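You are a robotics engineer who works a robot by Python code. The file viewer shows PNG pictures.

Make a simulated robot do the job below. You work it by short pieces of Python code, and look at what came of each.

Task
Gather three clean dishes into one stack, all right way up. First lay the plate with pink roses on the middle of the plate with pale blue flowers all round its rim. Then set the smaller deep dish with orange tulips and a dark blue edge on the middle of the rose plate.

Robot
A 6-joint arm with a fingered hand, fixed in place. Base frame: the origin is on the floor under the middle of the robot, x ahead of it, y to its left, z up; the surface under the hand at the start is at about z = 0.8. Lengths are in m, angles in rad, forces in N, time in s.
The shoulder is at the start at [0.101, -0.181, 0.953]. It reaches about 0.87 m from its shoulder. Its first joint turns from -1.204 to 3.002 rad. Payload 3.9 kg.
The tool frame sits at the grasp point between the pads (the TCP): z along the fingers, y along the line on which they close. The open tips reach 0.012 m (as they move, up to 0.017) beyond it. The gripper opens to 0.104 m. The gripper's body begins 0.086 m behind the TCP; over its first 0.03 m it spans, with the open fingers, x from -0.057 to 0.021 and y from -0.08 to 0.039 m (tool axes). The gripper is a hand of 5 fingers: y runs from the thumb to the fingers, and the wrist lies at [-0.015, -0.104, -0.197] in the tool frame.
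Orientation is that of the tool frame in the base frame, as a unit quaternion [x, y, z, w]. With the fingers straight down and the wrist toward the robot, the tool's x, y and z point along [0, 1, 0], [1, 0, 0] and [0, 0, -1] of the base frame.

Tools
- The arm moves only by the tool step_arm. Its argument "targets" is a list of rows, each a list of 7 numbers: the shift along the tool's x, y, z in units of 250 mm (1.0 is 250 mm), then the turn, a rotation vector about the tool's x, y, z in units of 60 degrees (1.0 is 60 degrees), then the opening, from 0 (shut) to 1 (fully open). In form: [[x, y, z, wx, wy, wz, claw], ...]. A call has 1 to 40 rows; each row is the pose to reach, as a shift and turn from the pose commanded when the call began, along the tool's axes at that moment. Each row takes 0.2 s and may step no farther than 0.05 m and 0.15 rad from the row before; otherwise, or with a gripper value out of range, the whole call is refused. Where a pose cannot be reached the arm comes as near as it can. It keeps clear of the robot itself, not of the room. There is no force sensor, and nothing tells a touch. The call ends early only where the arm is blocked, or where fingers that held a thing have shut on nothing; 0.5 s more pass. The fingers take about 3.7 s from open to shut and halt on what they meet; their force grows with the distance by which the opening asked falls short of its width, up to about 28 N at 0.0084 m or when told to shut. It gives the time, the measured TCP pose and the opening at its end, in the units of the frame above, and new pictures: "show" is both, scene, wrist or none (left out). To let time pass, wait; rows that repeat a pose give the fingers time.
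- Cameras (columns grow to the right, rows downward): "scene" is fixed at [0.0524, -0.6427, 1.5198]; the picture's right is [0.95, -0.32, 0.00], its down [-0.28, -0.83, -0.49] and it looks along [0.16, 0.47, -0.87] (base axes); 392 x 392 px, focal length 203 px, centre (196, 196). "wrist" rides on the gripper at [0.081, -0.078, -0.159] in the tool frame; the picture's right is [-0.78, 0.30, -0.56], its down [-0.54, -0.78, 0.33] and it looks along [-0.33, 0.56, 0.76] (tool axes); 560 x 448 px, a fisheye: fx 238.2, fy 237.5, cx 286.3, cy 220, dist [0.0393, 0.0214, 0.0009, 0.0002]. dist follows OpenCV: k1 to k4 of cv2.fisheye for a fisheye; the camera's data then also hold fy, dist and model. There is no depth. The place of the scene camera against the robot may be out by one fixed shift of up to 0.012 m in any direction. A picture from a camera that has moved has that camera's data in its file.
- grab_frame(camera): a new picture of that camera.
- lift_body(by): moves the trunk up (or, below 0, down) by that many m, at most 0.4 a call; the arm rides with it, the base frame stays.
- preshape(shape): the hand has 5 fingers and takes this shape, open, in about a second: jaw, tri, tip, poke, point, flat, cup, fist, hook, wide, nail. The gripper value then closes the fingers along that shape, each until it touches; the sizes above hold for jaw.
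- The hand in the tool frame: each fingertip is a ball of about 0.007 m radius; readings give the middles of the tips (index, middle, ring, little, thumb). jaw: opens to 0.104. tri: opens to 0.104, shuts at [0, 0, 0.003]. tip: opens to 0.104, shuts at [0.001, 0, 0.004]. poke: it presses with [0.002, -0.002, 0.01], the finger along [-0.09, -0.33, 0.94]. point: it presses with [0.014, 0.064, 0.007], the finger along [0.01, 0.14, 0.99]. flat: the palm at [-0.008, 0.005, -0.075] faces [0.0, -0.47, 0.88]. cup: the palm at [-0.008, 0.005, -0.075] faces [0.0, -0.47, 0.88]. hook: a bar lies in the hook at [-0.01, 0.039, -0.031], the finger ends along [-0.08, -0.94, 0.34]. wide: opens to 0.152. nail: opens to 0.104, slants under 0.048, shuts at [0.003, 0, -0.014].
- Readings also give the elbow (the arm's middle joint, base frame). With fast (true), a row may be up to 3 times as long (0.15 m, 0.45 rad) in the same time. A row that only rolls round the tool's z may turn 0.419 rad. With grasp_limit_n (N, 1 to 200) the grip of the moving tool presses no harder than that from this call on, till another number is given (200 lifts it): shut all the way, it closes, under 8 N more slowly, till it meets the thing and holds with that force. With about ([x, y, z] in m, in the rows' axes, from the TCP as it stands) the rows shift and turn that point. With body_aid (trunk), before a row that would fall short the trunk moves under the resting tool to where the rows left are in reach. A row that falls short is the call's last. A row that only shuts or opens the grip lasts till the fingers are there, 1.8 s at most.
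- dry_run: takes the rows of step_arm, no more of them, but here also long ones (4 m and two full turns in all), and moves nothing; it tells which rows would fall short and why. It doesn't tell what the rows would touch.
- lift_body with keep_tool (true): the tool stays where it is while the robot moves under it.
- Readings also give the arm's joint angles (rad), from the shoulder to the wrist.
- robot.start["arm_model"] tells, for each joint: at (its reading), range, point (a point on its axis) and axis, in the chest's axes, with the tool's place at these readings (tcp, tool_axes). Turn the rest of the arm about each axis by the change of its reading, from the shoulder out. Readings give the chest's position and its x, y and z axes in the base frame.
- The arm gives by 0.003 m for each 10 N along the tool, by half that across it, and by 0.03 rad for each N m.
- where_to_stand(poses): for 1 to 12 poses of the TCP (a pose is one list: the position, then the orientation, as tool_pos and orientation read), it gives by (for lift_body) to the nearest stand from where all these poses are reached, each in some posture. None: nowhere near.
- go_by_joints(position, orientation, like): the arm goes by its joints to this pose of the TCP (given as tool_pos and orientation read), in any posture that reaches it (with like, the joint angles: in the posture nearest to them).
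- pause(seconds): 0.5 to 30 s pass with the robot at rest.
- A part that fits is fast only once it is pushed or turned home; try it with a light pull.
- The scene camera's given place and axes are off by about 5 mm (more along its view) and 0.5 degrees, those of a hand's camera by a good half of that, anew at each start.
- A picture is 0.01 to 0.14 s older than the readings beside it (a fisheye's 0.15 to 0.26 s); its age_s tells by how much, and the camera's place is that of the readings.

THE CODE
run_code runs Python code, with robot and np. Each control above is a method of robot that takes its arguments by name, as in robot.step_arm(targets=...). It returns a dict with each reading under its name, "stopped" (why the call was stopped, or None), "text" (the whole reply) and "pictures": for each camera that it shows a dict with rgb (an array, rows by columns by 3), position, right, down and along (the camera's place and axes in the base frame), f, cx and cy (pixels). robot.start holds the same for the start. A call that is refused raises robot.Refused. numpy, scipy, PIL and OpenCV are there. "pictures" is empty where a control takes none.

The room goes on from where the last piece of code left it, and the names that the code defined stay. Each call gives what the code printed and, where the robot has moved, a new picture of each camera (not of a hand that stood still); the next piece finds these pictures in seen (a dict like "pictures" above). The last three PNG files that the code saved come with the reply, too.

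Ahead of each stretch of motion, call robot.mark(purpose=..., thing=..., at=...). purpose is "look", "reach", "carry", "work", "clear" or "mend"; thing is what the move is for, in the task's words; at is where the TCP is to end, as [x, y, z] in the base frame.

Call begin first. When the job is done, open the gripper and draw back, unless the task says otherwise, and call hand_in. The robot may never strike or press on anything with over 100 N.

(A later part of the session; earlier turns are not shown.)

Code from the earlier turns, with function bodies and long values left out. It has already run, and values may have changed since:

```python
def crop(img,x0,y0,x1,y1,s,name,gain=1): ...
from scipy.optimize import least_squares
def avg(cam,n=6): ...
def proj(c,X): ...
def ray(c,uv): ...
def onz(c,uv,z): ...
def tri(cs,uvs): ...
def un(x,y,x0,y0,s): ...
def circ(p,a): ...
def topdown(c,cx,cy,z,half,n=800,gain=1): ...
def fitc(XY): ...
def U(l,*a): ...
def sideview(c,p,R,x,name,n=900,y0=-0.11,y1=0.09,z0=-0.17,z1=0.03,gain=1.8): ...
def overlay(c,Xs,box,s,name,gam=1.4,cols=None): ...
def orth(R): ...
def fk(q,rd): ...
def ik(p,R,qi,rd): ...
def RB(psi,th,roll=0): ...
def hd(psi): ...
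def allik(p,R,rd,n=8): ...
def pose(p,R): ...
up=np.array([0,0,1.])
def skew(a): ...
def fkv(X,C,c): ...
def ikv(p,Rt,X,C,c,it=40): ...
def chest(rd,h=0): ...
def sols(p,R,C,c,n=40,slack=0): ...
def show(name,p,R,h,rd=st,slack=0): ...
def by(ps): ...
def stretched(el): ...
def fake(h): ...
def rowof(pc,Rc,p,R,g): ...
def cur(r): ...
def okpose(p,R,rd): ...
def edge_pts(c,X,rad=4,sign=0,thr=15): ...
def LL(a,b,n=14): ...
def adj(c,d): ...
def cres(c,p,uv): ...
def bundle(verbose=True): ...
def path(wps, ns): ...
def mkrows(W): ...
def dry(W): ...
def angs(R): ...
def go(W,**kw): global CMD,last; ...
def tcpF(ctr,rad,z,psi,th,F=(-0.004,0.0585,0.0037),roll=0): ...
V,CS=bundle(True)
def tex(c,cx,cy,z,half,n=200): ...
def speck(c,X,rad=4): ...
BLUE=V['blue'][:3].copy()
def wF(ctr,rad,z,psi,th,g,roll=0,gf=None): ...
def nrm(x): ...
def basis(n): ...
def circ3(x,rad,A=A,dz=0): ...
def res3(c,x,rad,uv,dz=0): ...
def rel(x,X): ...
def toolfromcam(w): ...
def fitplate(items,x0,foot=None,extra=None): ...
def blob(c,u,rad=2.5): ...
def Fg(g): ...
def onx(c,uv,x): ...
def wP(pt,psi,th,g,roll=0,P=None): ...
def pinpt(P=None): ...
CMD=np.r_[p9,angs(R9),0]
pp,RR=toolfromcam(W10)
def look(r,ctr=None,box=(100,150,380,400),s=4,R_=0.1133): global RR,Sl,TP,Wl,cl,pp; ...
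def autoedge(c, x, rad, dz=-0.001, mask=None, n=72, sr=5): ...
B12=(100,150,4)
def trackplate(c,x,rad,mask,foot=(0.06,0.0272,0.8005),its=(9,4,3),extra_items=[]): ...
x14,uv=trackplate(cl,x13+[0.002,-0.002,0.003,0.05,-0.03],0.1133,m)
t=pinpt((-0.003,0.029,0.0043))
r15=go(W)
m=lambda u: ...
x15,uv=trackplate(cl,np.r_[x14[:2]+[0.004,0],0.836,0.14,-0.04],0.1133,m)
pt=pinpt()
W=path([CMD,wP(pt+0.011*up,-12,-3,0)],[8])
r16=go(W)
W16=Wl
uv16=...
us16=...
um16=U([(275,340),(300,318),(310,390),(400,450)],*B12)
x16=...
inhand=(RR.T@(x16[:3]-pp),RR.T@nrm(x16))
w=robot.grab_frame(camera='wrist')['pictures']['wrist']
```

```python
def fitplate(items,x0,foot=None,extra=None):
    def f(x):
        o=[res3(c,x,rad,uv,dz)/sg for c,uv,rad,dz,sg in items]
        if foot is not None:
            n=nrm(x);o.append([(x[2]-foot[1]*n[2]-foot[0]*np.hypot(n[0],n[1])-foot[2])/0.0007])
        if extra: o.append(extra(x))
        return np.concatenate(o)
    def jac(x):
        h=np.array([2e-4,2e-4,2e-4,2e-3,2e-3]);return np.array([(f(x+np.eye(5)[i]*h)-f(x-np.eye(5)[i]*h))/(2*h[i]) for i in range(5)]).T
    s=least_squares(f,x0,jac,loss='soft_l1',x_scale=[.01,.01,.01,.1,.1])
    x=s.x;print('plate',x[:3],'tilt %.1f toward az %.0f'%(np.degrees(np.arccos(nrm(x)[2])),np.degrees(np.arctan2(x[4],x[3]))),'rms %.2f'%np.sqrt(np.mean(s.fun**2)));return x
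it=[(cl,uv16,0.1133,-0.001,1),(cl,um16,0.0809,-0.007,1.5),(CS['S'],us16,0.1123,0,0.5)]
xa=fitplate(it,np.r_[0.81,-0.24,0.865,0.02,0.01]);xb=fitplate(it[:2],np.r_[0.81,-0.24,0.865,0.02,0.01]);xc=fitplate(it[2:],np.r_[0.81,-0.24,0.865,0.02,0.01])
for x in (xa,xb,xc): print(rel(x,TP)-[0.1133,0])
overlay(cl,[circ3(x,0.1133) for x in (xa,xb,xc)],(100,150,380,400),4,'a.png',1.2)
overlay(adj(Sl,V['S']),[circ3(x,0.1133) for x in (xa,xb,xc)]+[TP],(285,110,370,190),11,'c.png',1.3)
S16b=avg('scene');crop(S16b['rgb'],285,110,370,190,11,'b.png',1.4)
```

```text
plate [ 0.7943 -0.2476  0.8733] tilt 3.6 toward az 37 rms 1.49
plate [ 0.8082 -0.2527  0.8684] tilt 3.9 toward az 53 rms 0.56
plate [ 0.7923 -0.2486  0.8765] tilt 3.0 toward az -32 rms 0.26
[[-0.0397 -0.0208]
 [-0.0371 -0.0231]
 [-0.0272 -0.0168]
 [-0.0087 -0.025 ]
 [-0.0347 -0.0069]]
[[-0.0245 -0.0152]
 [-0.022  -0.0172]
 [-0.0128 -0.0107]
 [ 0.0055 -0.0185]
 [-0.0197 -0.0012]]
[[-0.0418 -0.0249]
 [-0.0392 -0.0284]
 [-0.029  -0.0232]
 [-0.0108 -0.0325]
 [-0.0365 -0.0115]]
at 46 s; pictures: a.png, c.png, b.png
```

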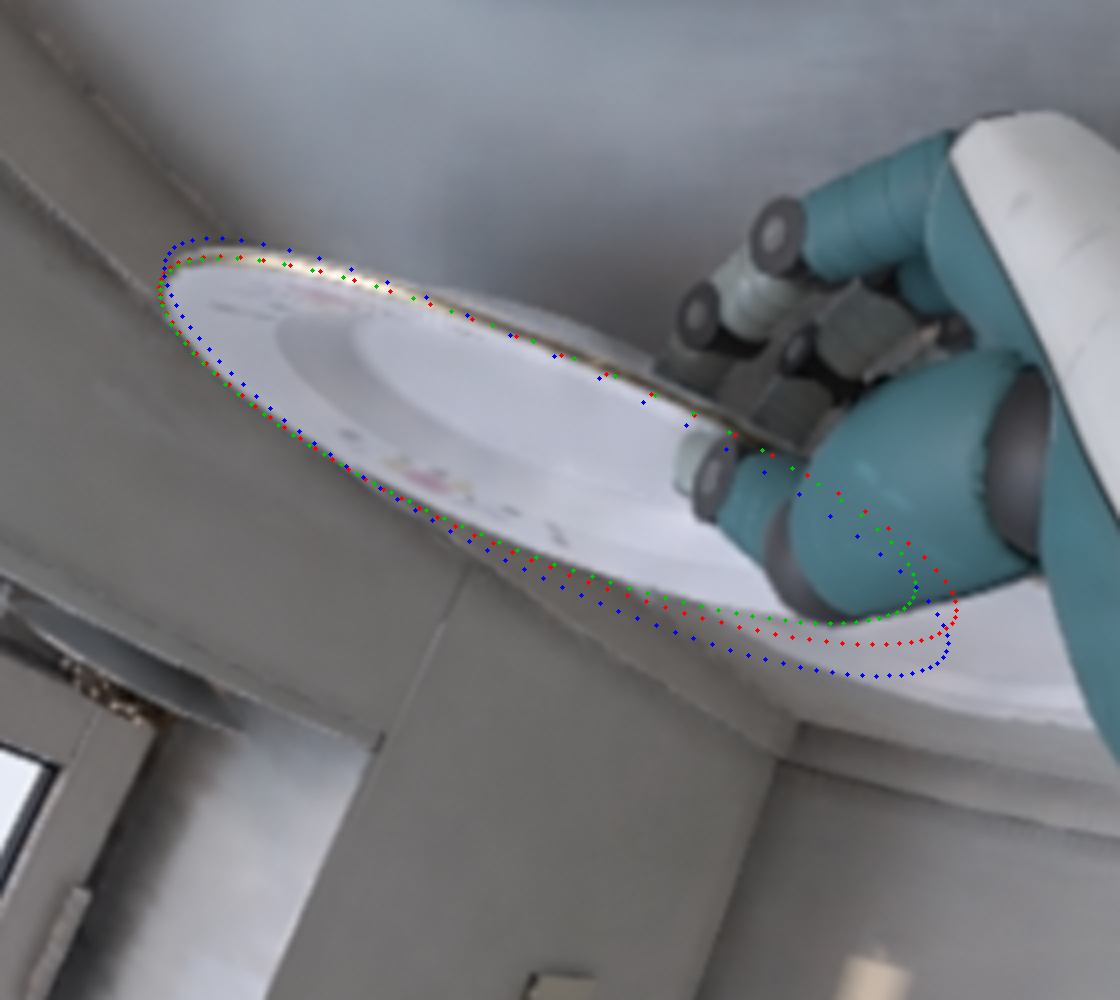

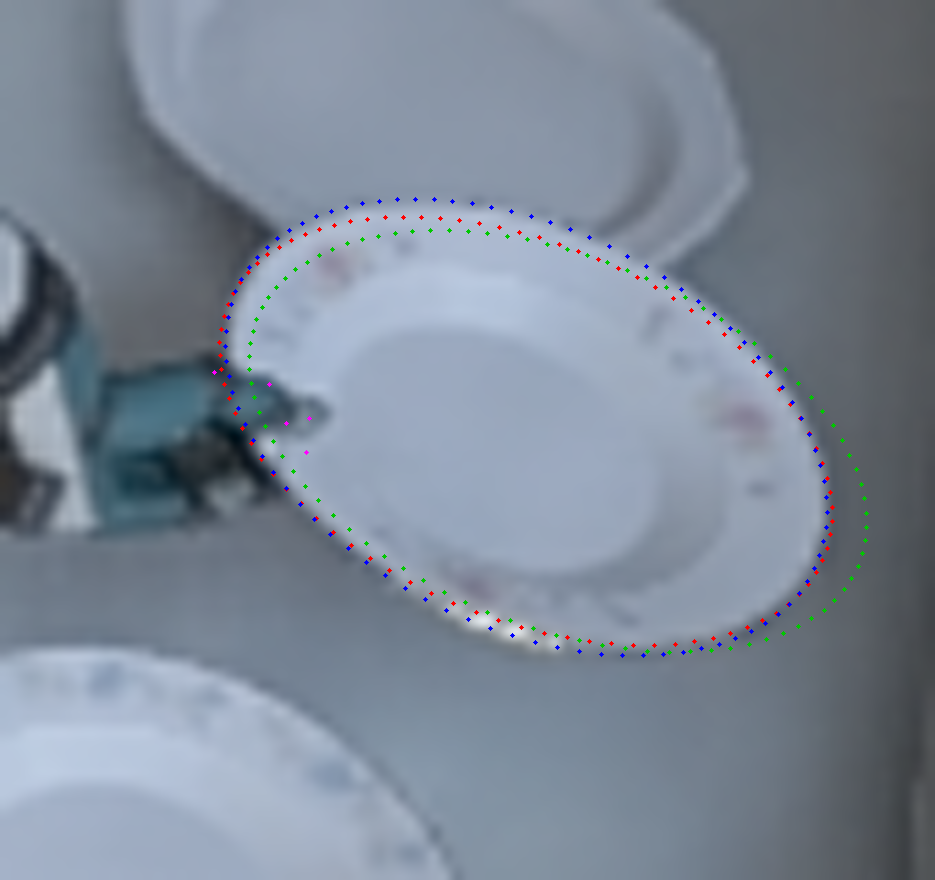

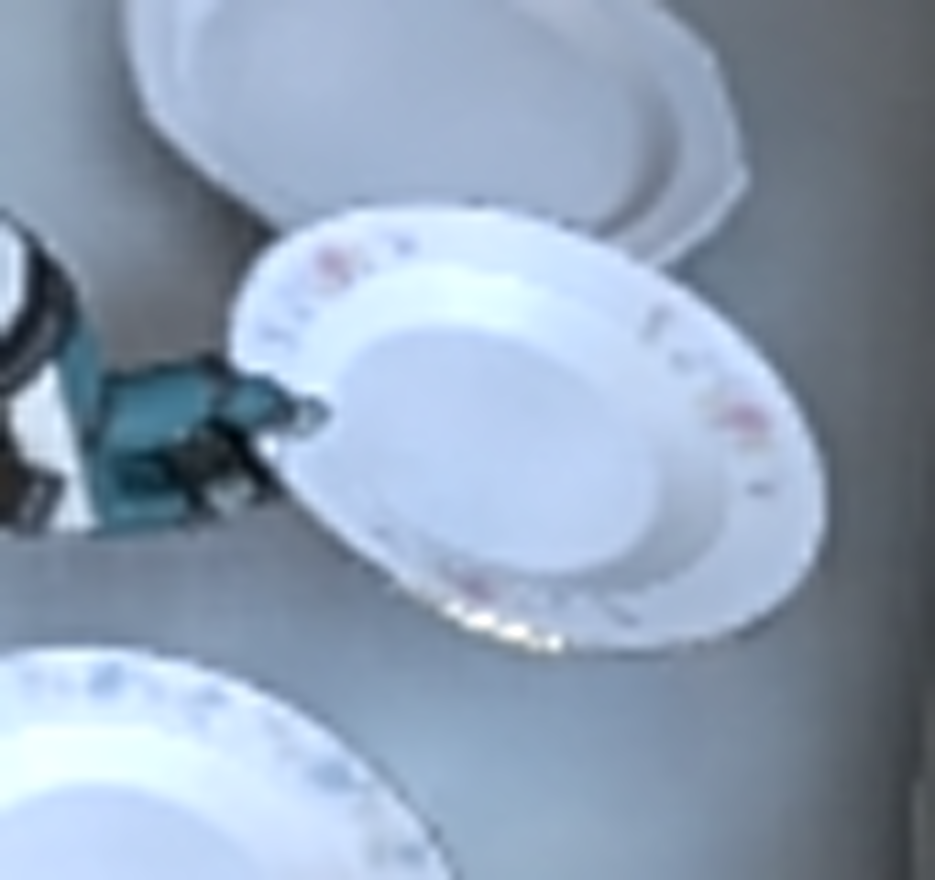

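```python
print(robot.dry_run(targets=[[0,0,0,0,0,0,0]])['text'])
CH=RR.T@(np.array([0.801,-0.246,0.87])-pp);print(CH)
PB=-20
we=wP(np.r_[BLUE[:2],0.895],PB,-3,0,0,CH);print(we)
w1=CMD.copy();w1[:3]+=[-0.018,-0.012,0.026];w1[3]=-12.5
w2=(CMD+we)/2;w2[2]=0.902;w2[1]-=0.008;w2[3]=-16.5
W=path([CMD,w1,w2,we],[4,5,7]);print(W[:,:5])
dry(W)
for w in W[[3,8,12,-1]]: show('',w[:3],RB(*w[3:6]),0,r16)
```

```text
every row is in reach
fingertips at the last pose, as now bent (base frame): [[0.722, -0.229, 0.854], [0.727, -0.211, 0.852], [0.726, -0.195, 0.857], [0.717, -0.177, 0.849], [0.719, -0.222, 0.869]]
[ 0.0086 -0.0002  0.0842]
[  0.5022  -0.3396   0.8904 -20.      -3.       0.       0.    ]
[[  0.7184  -0.2223   0.8681 -12.0387  -3.    ]
 [  0.7144  -0.225    0.8759 -12.1447  -3.    ]
 [  0.7086  -0.2288   0.8846 -12.3035  -3.    ]
 [  0.7019  -0.2333   0.8906 -12.5     -3.    ]
 [  0.6906  -0.2405   0.894  -12.951   -3.    ]
 [  0.6729  -0.2517   0.8971 -13.7604  -3.    ]
 [  0.6517  -0.2648   0.8996 -14.7442  -3.    ]
 [  0.6301  -0.2777   0.9014 -15.7187  -3.    ]
 [  0.611   -0.2884   0.902  -16.5     -3.    ]
 [  0.5927  -0.2978   0.9014 -17.1519  -3.    ]
 [  0.5723  -0.3076   0.8997 -17.83    -3.    ]
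 [  0.5517  -0.3173   0.8974 -18.4882  -3.    ]
 [  0.5327  -0.326    0.8949 -19.0804  -3.    ]
 [  0.5169  -0.3331   0.8927 -19.5606  -3.    ]
 [  0.5062  -0.3378   0.891  -19.8825  -3.    ]
 [  0.5022  -0.3396   0.8904 -20.      -3.    ]]
every row is in reach
fingertips at the last pose, as now bent (base frame): [[0.503, -0.347, 0.879], [0.51, -0.331, 0.877], [0.512, -0.314, 0.882], [0.505, -0.296, 0.874], [0.502, -0.34, 0.894]]
 [ 0.59 -0.17  1.44 -0.39 -0.99 -2.87] marg 0.13 elb [ 0.22 -0.13  0.89] w [ 0.51 -0.17  0.98]
 [ 0.37 -0.09  1.84 -0.33 -1.16 -2.9 ] marg 0.10 elb [ 0.16 -0.15  0.85] w [ 0.42 -0.22  1.  ]
 [ 0.15  0.03  2.09 -0.27 -1.22 -2.83] marg 0.17 elb [ 0.09 -0.19  0.83] w [ 0.35 -0.25  0.99]
 [-0.98  2.5   2.14 -0.04 -1.09 -0.36] marg 0.07 elb [ 0.28 -0.38  1.26] w [ 0.35 -0.25  0.99]
 [ 0.05  0.1   2.17 -0.25 -1.21 -2.77] marg 0.23 elb [ 0.05 -0.21  0.83] w [ 0.32 -0.26  0.98]
 [-0.99  2.37  2.2  -0.11 -1.16 -0.44] marg 0.16 elb [ 0.26 -0.41  1.25] w [ 0.32 -0.26  0.98]
at 46 s; pictures: scene, wrist
```

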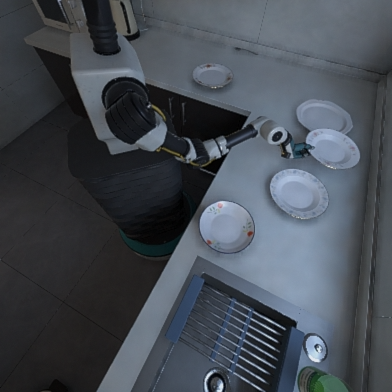

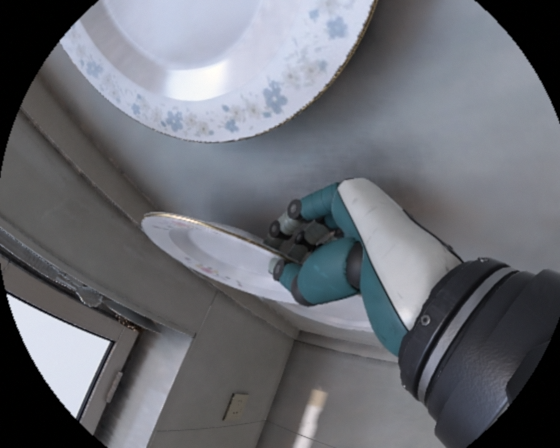

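```python
robot.mark(purpose='carry',thing='plate with pink roses',at=[float(we[0]),float(we[1]),0.858])
r17=go(W);look(r17,box=(80,100,400,350));W17=Wl;S17=Sl
crop(Sl['rgb'],240,140,345,230,10,'c.png',1.3)
```

```text
t: 50.0
tool_pos: [0.5034, -0.3391, 0.8902]
orientation: [0.394, -0.562, 0.594, -0.419]
width: 0.0077
shape: jaw
fingertips: [[0.006, 0.0121, 0.0038], [-0.0102, 0.0131, 0.0036], [-0.0267, 0.0079, 0.0011], [-0.0425, 0.0132, -0.0138], [0.0018, -0.0031, -0.0003]]
joint angles: [0.058, 0.08, 0.0, 2.178, -0.257, -1.213, -2.786]
elbow: [0.052, -0.208, 0.8305]
joints allow a turn about the tool's z of: [1.571, -0.175]
trunk travel left (down, up): [-0.267, 0.191]
chest position: [-0.0026, -0.0027, 1.1623]
chest axes: [[0.9954, 0.0002, -0.096], [0.0, 1.0, 0.0026], [0.096, -0.0026, 0.9954]]
stopped None meas-cmd [ 0.0012  0.0005 -0.0002] [-19.76  -3.29   0.17]
tips [[ 0.5056 -0.3462  0.8783]
 [ 0.511  -0.3309  0.8774]
 [ 0.5139 -0.3145  0.8825]
 [ 0.5055 -0.2947  0.8764]
 [ 0.5023 -0.3406  0.8933]]
at 50 s; pictures: scene, wrist, a.png, b.png, c.png
```

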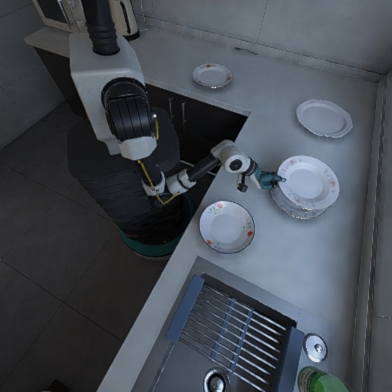

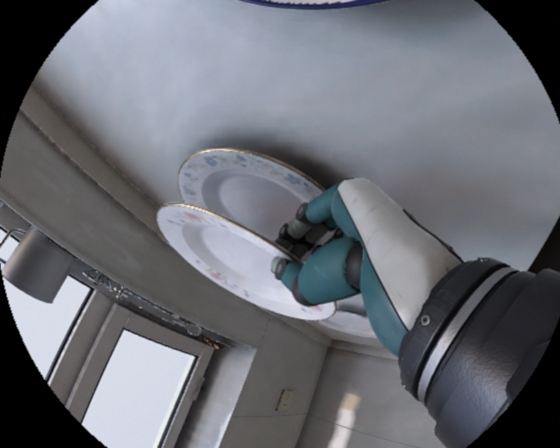

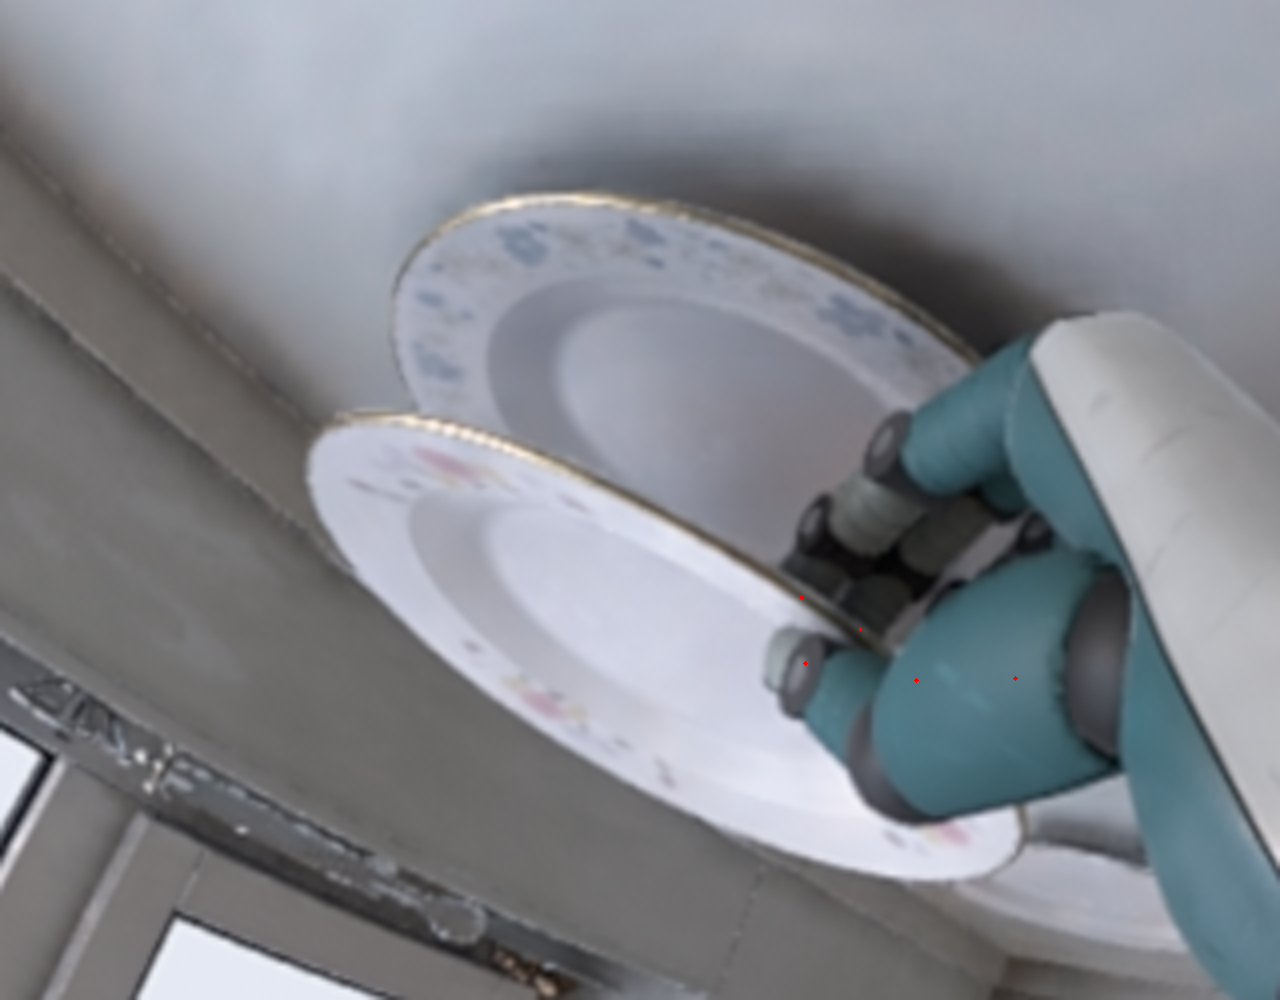

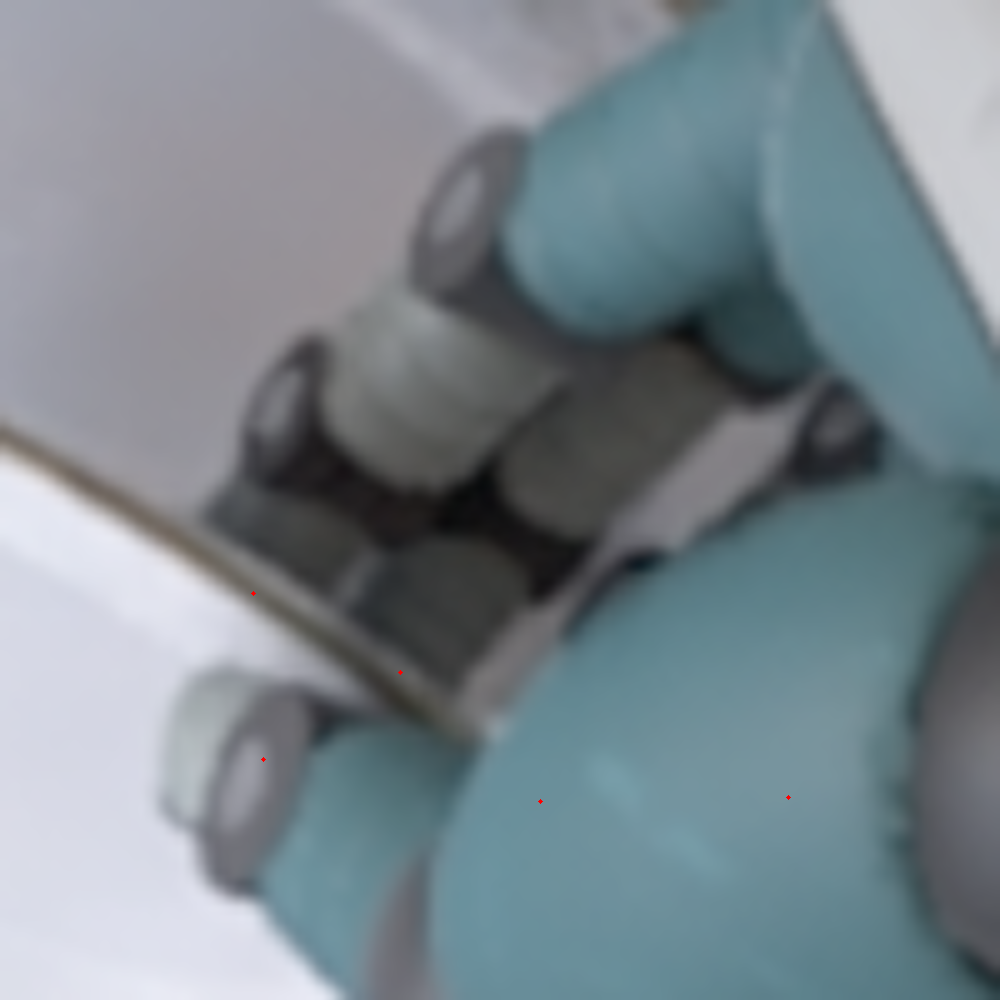

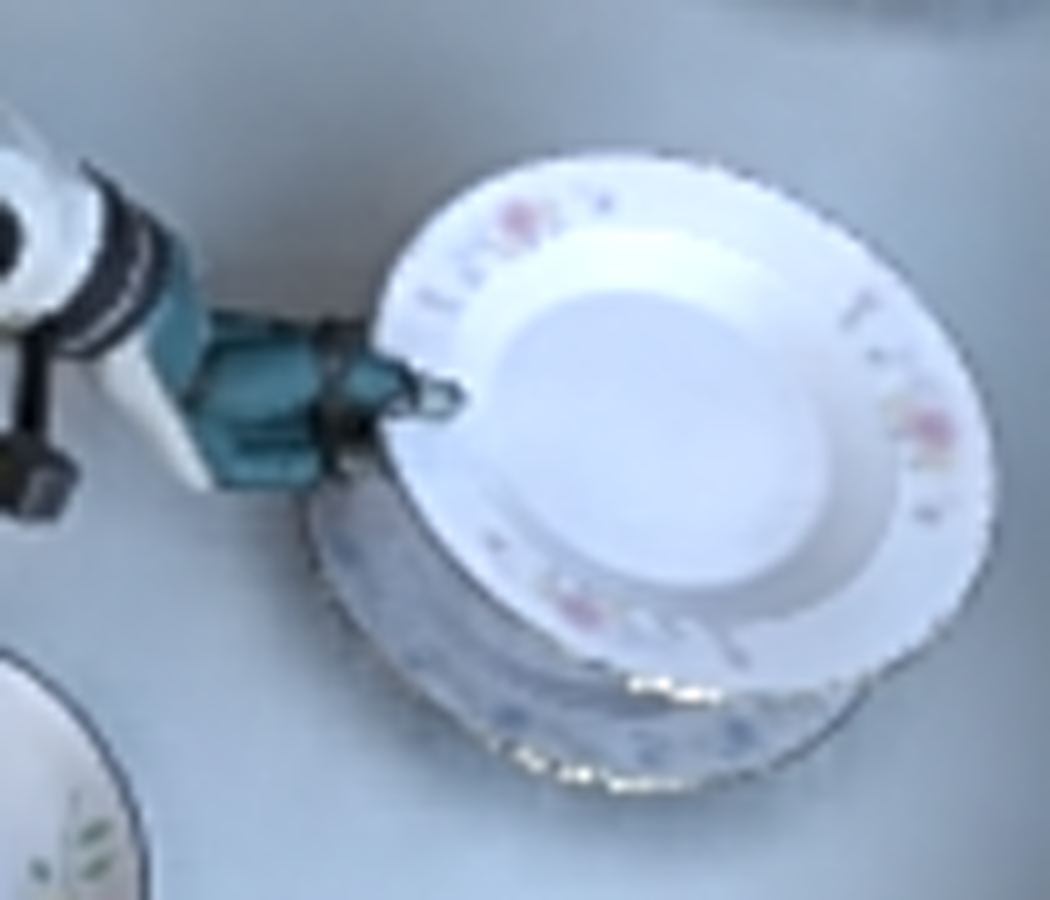

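```python
B17=(80,100,4)
uv17=U([(305,465),(325,425),(390,413),(480,435),(580,473),(690,530),(780,585),(860,640),(330,535),(410,635),(530,730),(660,802),(800,858),(920,881),(1000,865),(1027,830)],*B17)
um17=U([(410,520),(430,497),(440,590),(530,675),(750,790),(850,815)],*B17)
ui17=U([(485,540),(505,512),(520,605),(600,675),(700,725)],*B17)
us17=U([(372,350),(405,255),(490,180),(610,150),(760,185),(890,270),(970,380),(999,490),(965,605),(880,675),(770,700),(520,615),(420,510)],240,140,10)
ub17=U([(390,320),(415,255),(490,205),(580,191),(700,208),(830,258),(930,318),(975,355),(405,385)],*B17)
it=[(cl,uv17,0.1133,-0.001,1),(cl,um17,0.0809,-0.007,1.5),(cl,ui17,0.0624,-0.018,1.5),(CS['S'],us17,0.1123,0,0.5)]
x0=np.r_[BLUE[:2],0.895,0.02,0.01]
x17=fitplate(it,x0);xb=fitplate(it[:3],x0);xc=fitplate(it[3:],x0)
for x in (x17,xb,xc): print(rel(x,TP)[[0,1,4]]-[0.1133,0])
print(fitc(onz(cl,ub17,0.8236)),BLUE);xB=fitplate([(cl,ub17,0.1149,-0.0015,1)],np.r_[BLUE,0.001,0.001],extra=lambda x:np.r_[x[3:]/0.003,(x[2]-0.825)/0.002])
w=robot.grab_frame(camera='wrist')['pictures']['wrist']
crop(np.vstack([W17['rgb'][190:330,140:350],w['rgb'][190:330,140:350]]),0,0,210,280,4,'a.png',1.1)
```

```text
plate [ 0.5837 -0.3722  0.8943] tilt 5.6 toward az -105 rms 0.66
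plate [ 0.5838 -0.3724  0.8941] tilt 5.6 toward az -105 rms 0.67
plate [ 0.5771 -0.3749  0.9028] tilt 5.1 toward az -94 rms 0.27
[[-0.0312 -0.0167]
 [-0.0301 -0.0192]
 [-0.0261 -0.0022]]
[[-0.031  -0.0166]
 [-0.0299 -0.0191]
 [-0.026  -0.0021]]
[[-0.037  -0.0269]
 [-0.035  -0.0293]
 [-0.0314 -0.0125]]
[ 0.5814 -0.3755  0.1173  0.0006] [ 0.5783 -0.3765  0.8246]
plate [ 0.5784 -0.3763  0.8257] tilt 0.0 toward az 135 rms 0.47
at 50 s; pictures: a.png
```

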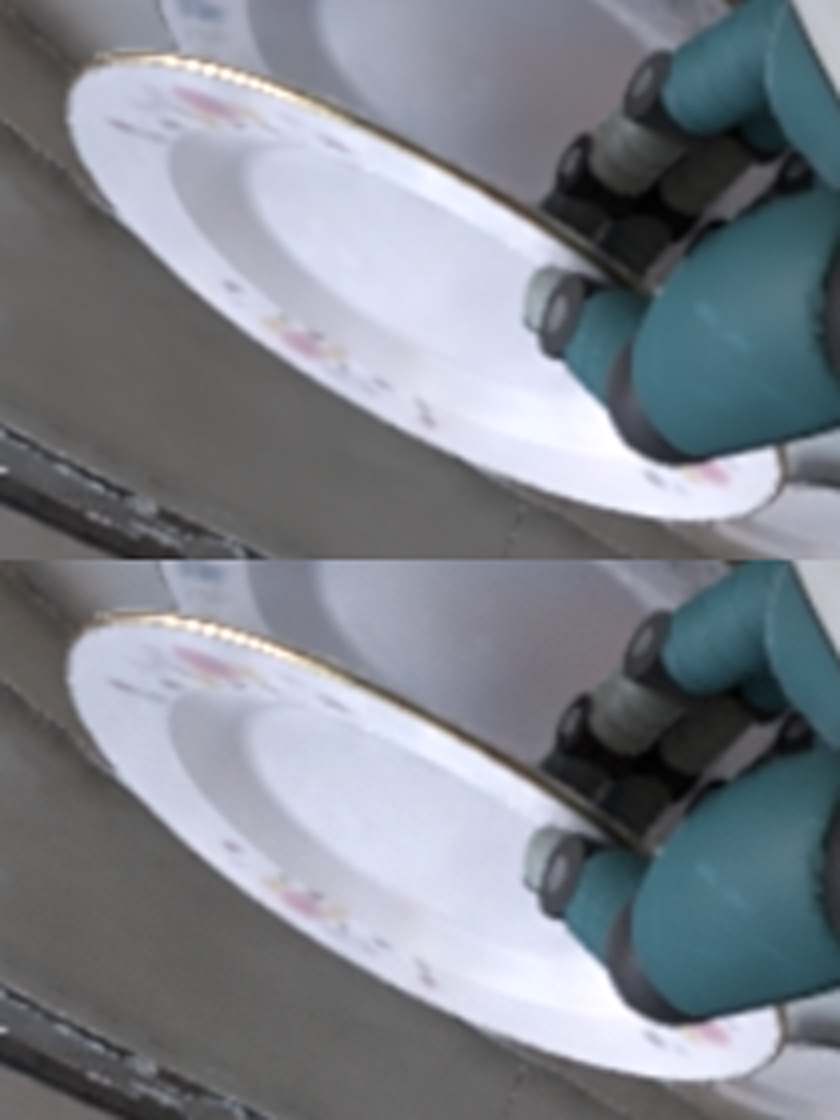

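```python
FH=np.array([-0.002,0.0125,0.0037])
Fw=RR@FH+pp;d=x17[:3]-0.017*nrm(x17)-Fw;AH=np.degrees(np.arctan2(d[1],d[0]));print(AH,np.hypot(*d[:2]))
BLUE=np.array([0.5784,-0.3764,0.8255])
w=wP(np.r_[(BLUE-0.0755*hd(AH))[:2],0.864],PB,17,0,-2,FH)
W=path([CMD,w],[9]);dry(W)
for th,g in [(24,0.7),(27,0.7),(30,0.7)]:
    for rad in (0.08,0.14):
        w_=wF(BLUE-rad*hd(AH),0,0.837,PB,th,g);show('%d %.2f'%(th,rad),w_[:3],RB(*w_[3:6]),0,r17,slack=0.1)
robot.mark(purpose='carry',thing='plate with pink roses',at=[float(v) for v in w[:3]])
r18=go(W);look(r18,box=(80,120,400,380));W18=Wl;S18=Sl
crop(Sl['rgb'],240,140,345,230,10,'c.png',1.3)
```

```text
-23.117677940133763 0.0822861321288367
every row is in reach
fingertips at the last pose, as now bent (base frame): [[0.507, -0.354, 0.865], [0.512, -0.339, 0.863], [0.516, -0.323, 0.868], [0.508, -0.304, 0.867], [0.509, -0.35, 0.88]]
24 0.08 [ 0.37  0.24  2.05  0.07 -1.85 -2.77] marg 0.15 elb [ 0.15 -0.26  0.86] w [ 0.39 -0.29  1.05]
24 0.08 [ 0.38  0.74  1.92 -2.58  1.67  0.53] marg 0.28 elb [ 0.13 -0.4   0.93] w [ 0.39 -0.29  1.05]
24 0.08 [-0.74  2.38  2.15  0.56 -0.58 -0.94] marg 0.18 elb [ 0.23 -0.41  1.3 ] w [ 0.39 -0.29  1.05]
24 0.14 [ 0.24  0.17  2.26 -0.01 -1.93 -2.78] marg 0.08 elb [ 0.11 -0.24  0.84] w [ 0.34 -0.27  1.05]
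24 0.14 [ 0.24  0.83  2.13 -2.52  1.69  0.7 ] marg 0.31 elb [ 0.1  -0.43  0.94] w [ 0.34 -0.27  1.05]
24 0.14 [-0.71  2.26  2.35  0.47 -0.78 -0.94] marg 0.16 elb [ 0.21 -0.44  1.28] w [ 0.34 -0.27  1.05]
27 0.08 [ 0.41  0.24  2.02  0.1  -1.91 -2.77] marg 0.10 elb [ 0.16 -0.26  0.86] w [ 0.4  -0.3   1.06]
27 0.08 [ 0.42  0.72  1.88 -2.57  1.73  0.5 ] marg 0.28 elb [ 0.14 -0.4   0.93] w [ 0.4  -0.3   1.06]
27 0.08 [-0.73  2.42  2.13  0.68 -0.52 -1.02] marg 0.15 elb [ 0.24 -0.4   1.31] w [ 0.4  -0.3   1.06]
27 0.08 [-0.75  2.65  1.78 -1.62  0.27  1.44] marg -0.08 elb [ 0.27 -0.34  1.33] w [ 0.4  -0.3   1.06]
27 0.14 [ 0.28  0.18  2.23  0.03 -1.99 -2.77] marg 0.02 elb [ 0.13 -0.24  0.85] w [ 0.35 -0.27  1.06]
27 0.14 [ 0.28  0.81  2.09 -2.5   1.75  0.67] marg 0.26 elb [ 0.11 -0.42  0.94] w [ 0.35 -0.27  1.06]
27 0.14 [-0.68  2.29  2.34  0.58 -0.72 -0.99] marg 0.18 elb [ 0.21 -0.43  1.29] w [ 0.35 -0.27  1.06]
30 0.08 [ 0.45  0.25  1.99  0.13 -1.96 -2.76] marg 0.05 elb [ 0.18 -0.26  0.87] w [ 0.41 -0.3   1.07]
30 0.08 [ 0.46  0.7   1.84 -2.56  1.78  0.47] marg 0.23 elb [ 0.15 -0.39  0.93] w [ 0.41 -0.3   1.07]
30 0.08 [-0.72  2.45  2.11  0.83 -0.47 -1.12] marg 0.11 elb [ 0.24 -0.39  1.31] w [ 0.41 -0.3   1.07]
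30 0.08 [-0.74  2.59  1.74 -1.37  0.3   1.14] marg -0.03 elb [ 0.27 -0.35  1.33] w [ 0.41 -0.3   1.07]
30 0.14 [ 0.32  0.2   2.2   0.07 -2.05 -2.76] marg -0.04 elb [ 0.14 -0.25  0.85] w [ 0.36 -0.28  1.07]
30 0.14 [ 0.32  0.79  2.05 -2.48  1.8   0.64] marg 0.21 elb [ 0.12 -0.42  0.94] w [ 0.36 -0.28  1.07]
30 0.14 [-0.67  2.32  2.32  0.69 -0.66 -1.06] marg 0.20 elb [ 0.21 -0.42  1.3 ] w [ 0.36 -0.28  1.07]
t: 52.3
tool_pos: [0.5094, -0.3484, 0.8783]
orientation: [-0.468, 0.651, -0.497, 0.331]
width: 0.0077
shape: jaw
fingertips: [[0.0025, 0.0122, 0.0032], [-0.0102, 0.0131, 0.0036], [-0.0275, 0.0068, 0.0006], [-0.0425, 0.0132, -0.0138], [0.0006, -0.0022, -0.0008]]
joint angles: [0.279, 0.157, 0.0, 2.115, -0.089, -1.712, -2.826]
elbow: [0.1221, -0.2351, 0.8436]
joints allow a turn about the tool's z of: [1.92, -0.175]
trunk travel left (down, up): [-0.267, 0.191]
chest position: [-0.0022, -0.0028, 1.1623]
chest axes: [[0.9953, 0.0003, -0.0963], [0.0, 1.0, 0.0027], [0.0963, -0.0026, 0.9953]]
stopped None meas-cmd [ 0.0009 -0.0002  0.0012] [-20.04  16.65  -1.96]
tips [[ 0.508  -0.351   0.8658]
 [ 0.5124 -0.3392  0.8644]
 [ 0.5174 -0.3223  0.8707]
 [ 0.5079 -0.3029  0.8682]
 [ 0.5091 -0.3488  0.8807]]
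at 52 s; pictures: scene, wrist, a.png, b.png, c.png
```

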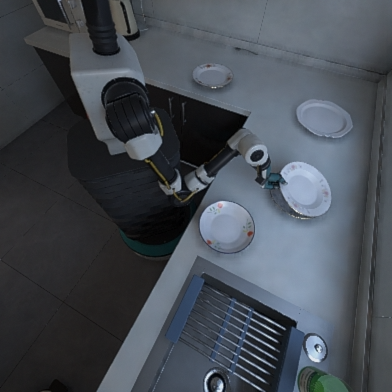

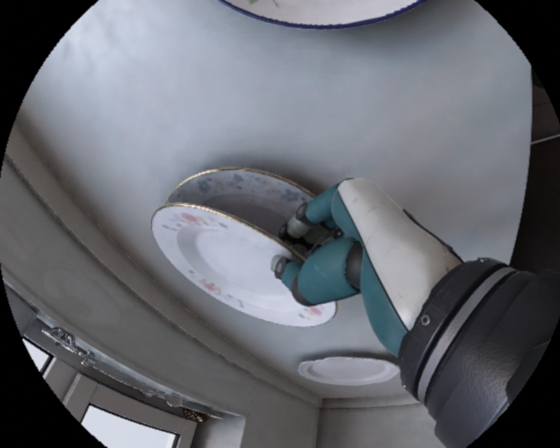

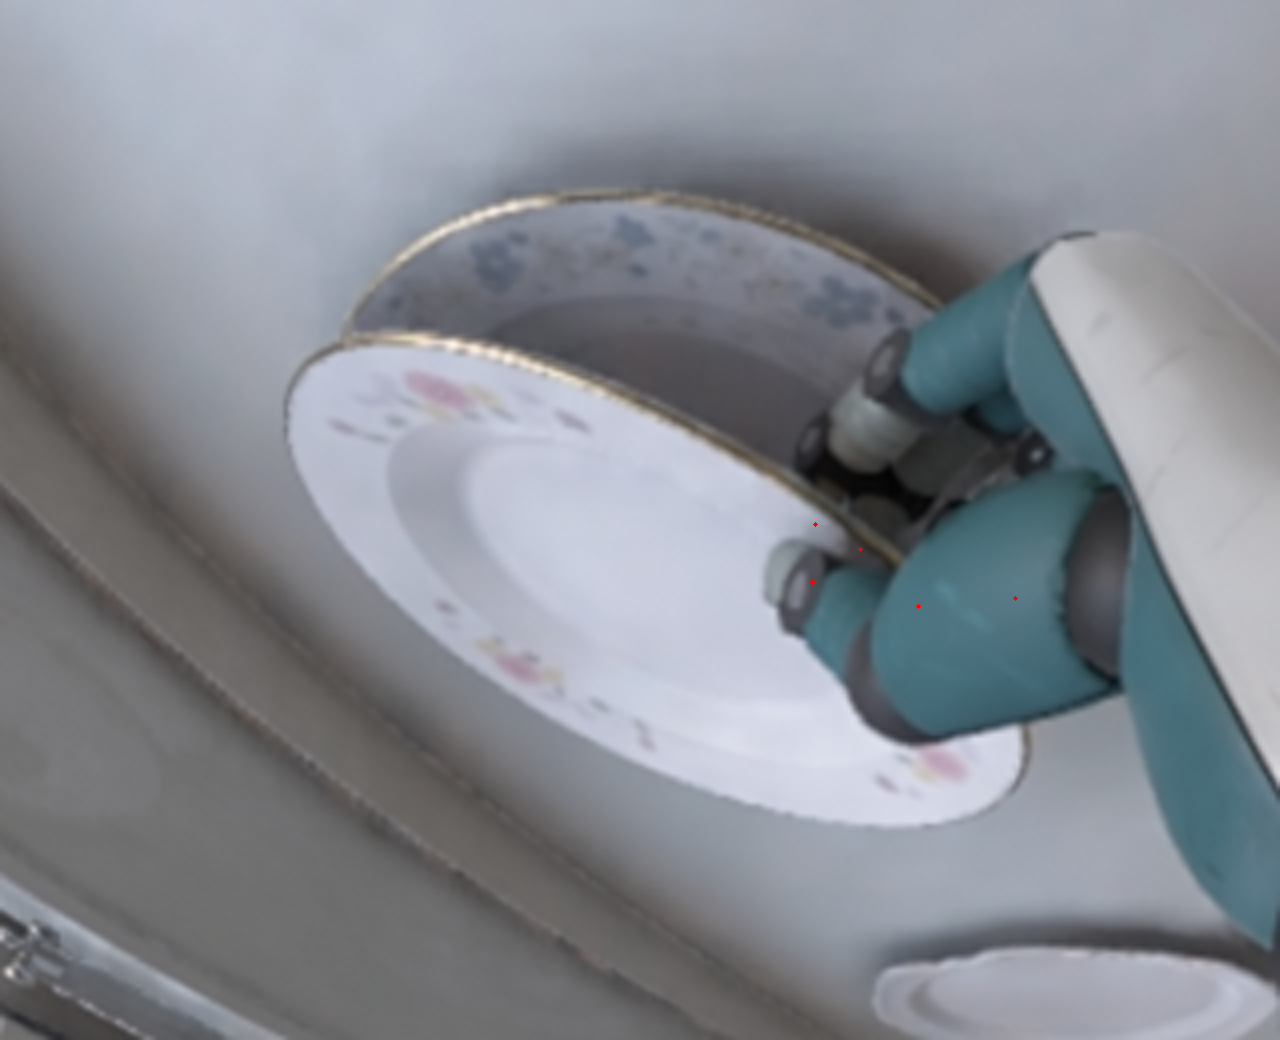

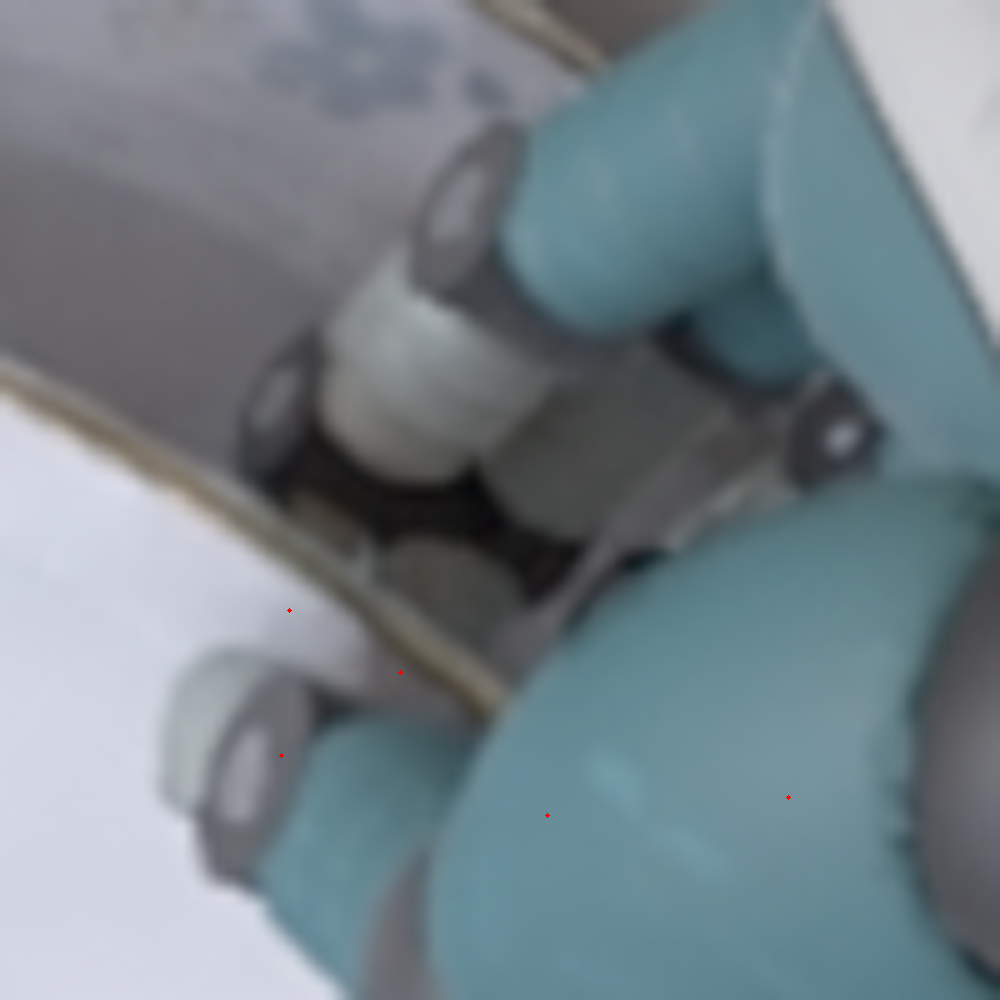

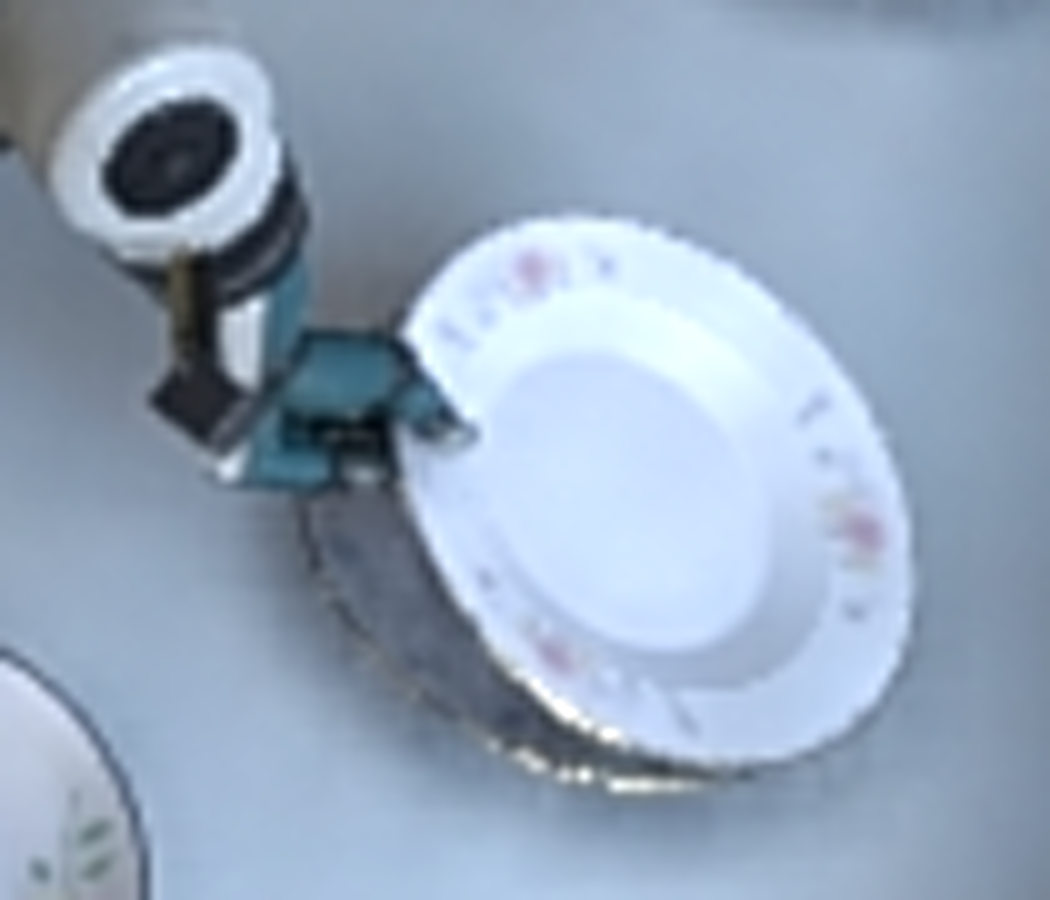

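```python
B18=(80,120,4)
uv18=U([(284,415),(305,365),(380,335),(480,345),(590,380),(700,428),(800,486),(890,555),(310,510),(390,610),(510,705),(650,775),(800,820),(910,828),(1000,800),(1030,745)],*B18)
um18=U([(389,470),(410,433),(420,545),(510,635),(720,755),(830,768)],*B18)
ui18=U([(466,490),(490,452),(560,443),(500,565),(590,645),(720,700)],*B18)
us18=U([(415,315),(480,245),(590,212),(720,265),(830,375),(900,490),(916,590),(880,690),(800,752),(720,768),(520,680),(440,580),(400,470)],240,140,10)
ub18=U([(345,325),(395,258),(490,207),(600,189),(720,200),(830,238),(930,298)],*B18)
it=[(cl,uv18,0.1133,-0.001,1),(cl,um18,0.0809,-0.007,1.5),(cl,ui18,0.0624,-0.018,1.5),(CS['S'],us18,0.1123,0,0.5)]
x18=fitplate(it,np.r_[BLUE[:2],0.86,0.25,-0.1]);print(rel(x18,TP)-[0.1133,0],circ3(x18,0.1133)[:,2].min())
flat=lambda z:(lambda x:np.r_[x[3:]/0.003,(x[2]-z)/0.002])
xB=fitplate([(cl,ub18,0.1149,-0.0015,1)],np.r_[BLUE,0.001,0.001],extra=flat(0.825))
d=x18[:3]-BLUE;print(d@hd(AH),d@hd(AH+90))
```

```text
plate [ 0.5852 -0.3829  0.862 ] tilt 14.1 toward az -38 rms 1.18
[[-0.0306 -0.0167]
 [-0.0297 -0.019 ]
 [-0.0225 -0.0144]
 [-0.0034 -0.0216]
 [-0.0272 -0.0024]] 0.8343232004469567
plate [ 0.5784 -0.378   0.825 ] tilt 0.0 toward az 150 rms 0.16
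0.008843949890209486 -0.003296914621654957
at 52 s; pictures: none, as the robot has not moved
```

```python
off=0.002*hd(AH+90)
def wB(rad,z,th,g,roll=0,y=None):
    return wP(np.r_[(BLUE+off-rad*hd(AH))[:2],z],PB,th,g,roll,(-0.002,max(0.0125,0.0075+0.051*g) if y is None else y,0.0037))
K=path([[0.0755,0.864,17,0,-2],[0.0762,0.8605,20,0,-1],[0.079,0.855,23,0.16,0],[0.090,0.844,26,0.5,0]],[3,4,9])
W=np.array([wB(*k) for k in K]);print(W[:,[0,1,2,4,6]])
robot.mark(purpose='carry',thing='plate with pink roses',at=[float(v) for v in W[-1,:3]])
r19=go(W);look(r19,box=(80,120,400,380));W19=Wl;S19=Sl
crop(Sl['rgb'],240,140,345,230,10,'c.png',1.3)
```

```text
[[ 0.5093 -0.3465  0.8765 17.586   0.    ]
 [ 0.5093 -0.3465  0.875  18.8387  0.    ]
 [ 0.5092 -0.3466  0.8735 20.      0.    ]
 [ 0.509  -0.3465  0.8722 20.8632  0.0177]
 [ 0.5085 -0.3464  0.8708 21.6888  0.0605]
 [ 0.5082 -0.3463  0.87   22.42    0.1131]
 [ 0.5084 -0.3464  0.8709 23.      0.16  ]
 [ 0.5084 -0.3463  0.8714 23.4865  0.2025]
 [ 0.5082 -0.3461  0.872  23.966   0.2501]
 [ 0.5079 -0.3459  0.8727 24.4251  0.3001]
 [ 0.5075 -0.3457  0.8734 24.8504  0.3499]
 [ 0.5071 -0.3455  0.874  25.2285  0.3967]
 [ 0.5068 -0.3453  0.8745 25.5459  0.4379]
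 [ 0.5065 -0.3451  0.8749 25.7892  0.4706]
 [ 0.5063 -0.345   0.8752 25.9451  0.4922]
 [ 0.5062 -0.3449  0.8753 26.      0.5   ]]
t: 56.0
tool_pos: [0.5072, -0.3452, 0.8753]
orientation: [-0.487, 0.692, -0.437, 0.305]
width: 0.0544
shape: jaw
fingertips: [[0.006, 0.0355, 0.0035], [-0.0115, 0.0354, 0.0036], [-0.0267, 0.0336, -0.0005], [-0.0435, 0.0348, -0.0121], [0.0, -0.0348, 0.0029]]
joint angles: [0.367, 0.197, 0.0, 2.082, 0.035, -1.902, -2.786]
elbow: [0.1514, -0.246, 0.8559]
joints allow a turn about the tool's z of: [2.094, -0.175]
trunk travel left (down, up): [-0.267, 0.191]
chest position: [-0.0026, -0.0026, 1.1623]
chest axes: [[0.9954, 0.0002, -0.0961], [0.0, 1.0, 0.0025], [0.0961, -0.0025, 0.9954]]
stopped None meas-cmd [ 0.001  -0.0003  0.    ] [-19.85  25.6   -0.2 ]
tips [[ 0.4937 -0.3468  0.8418]
 [ 0.4997 -0.3304  0.8418]
 [ 0.5022 -0.3151  0.8451]
 [ 0.4975 -0.2956  0.849 ]
 [ 0.5238 -0.3511  0.9054]]
at 56 s; pictures: scene, wrist, a.png, b.png, c.png
```

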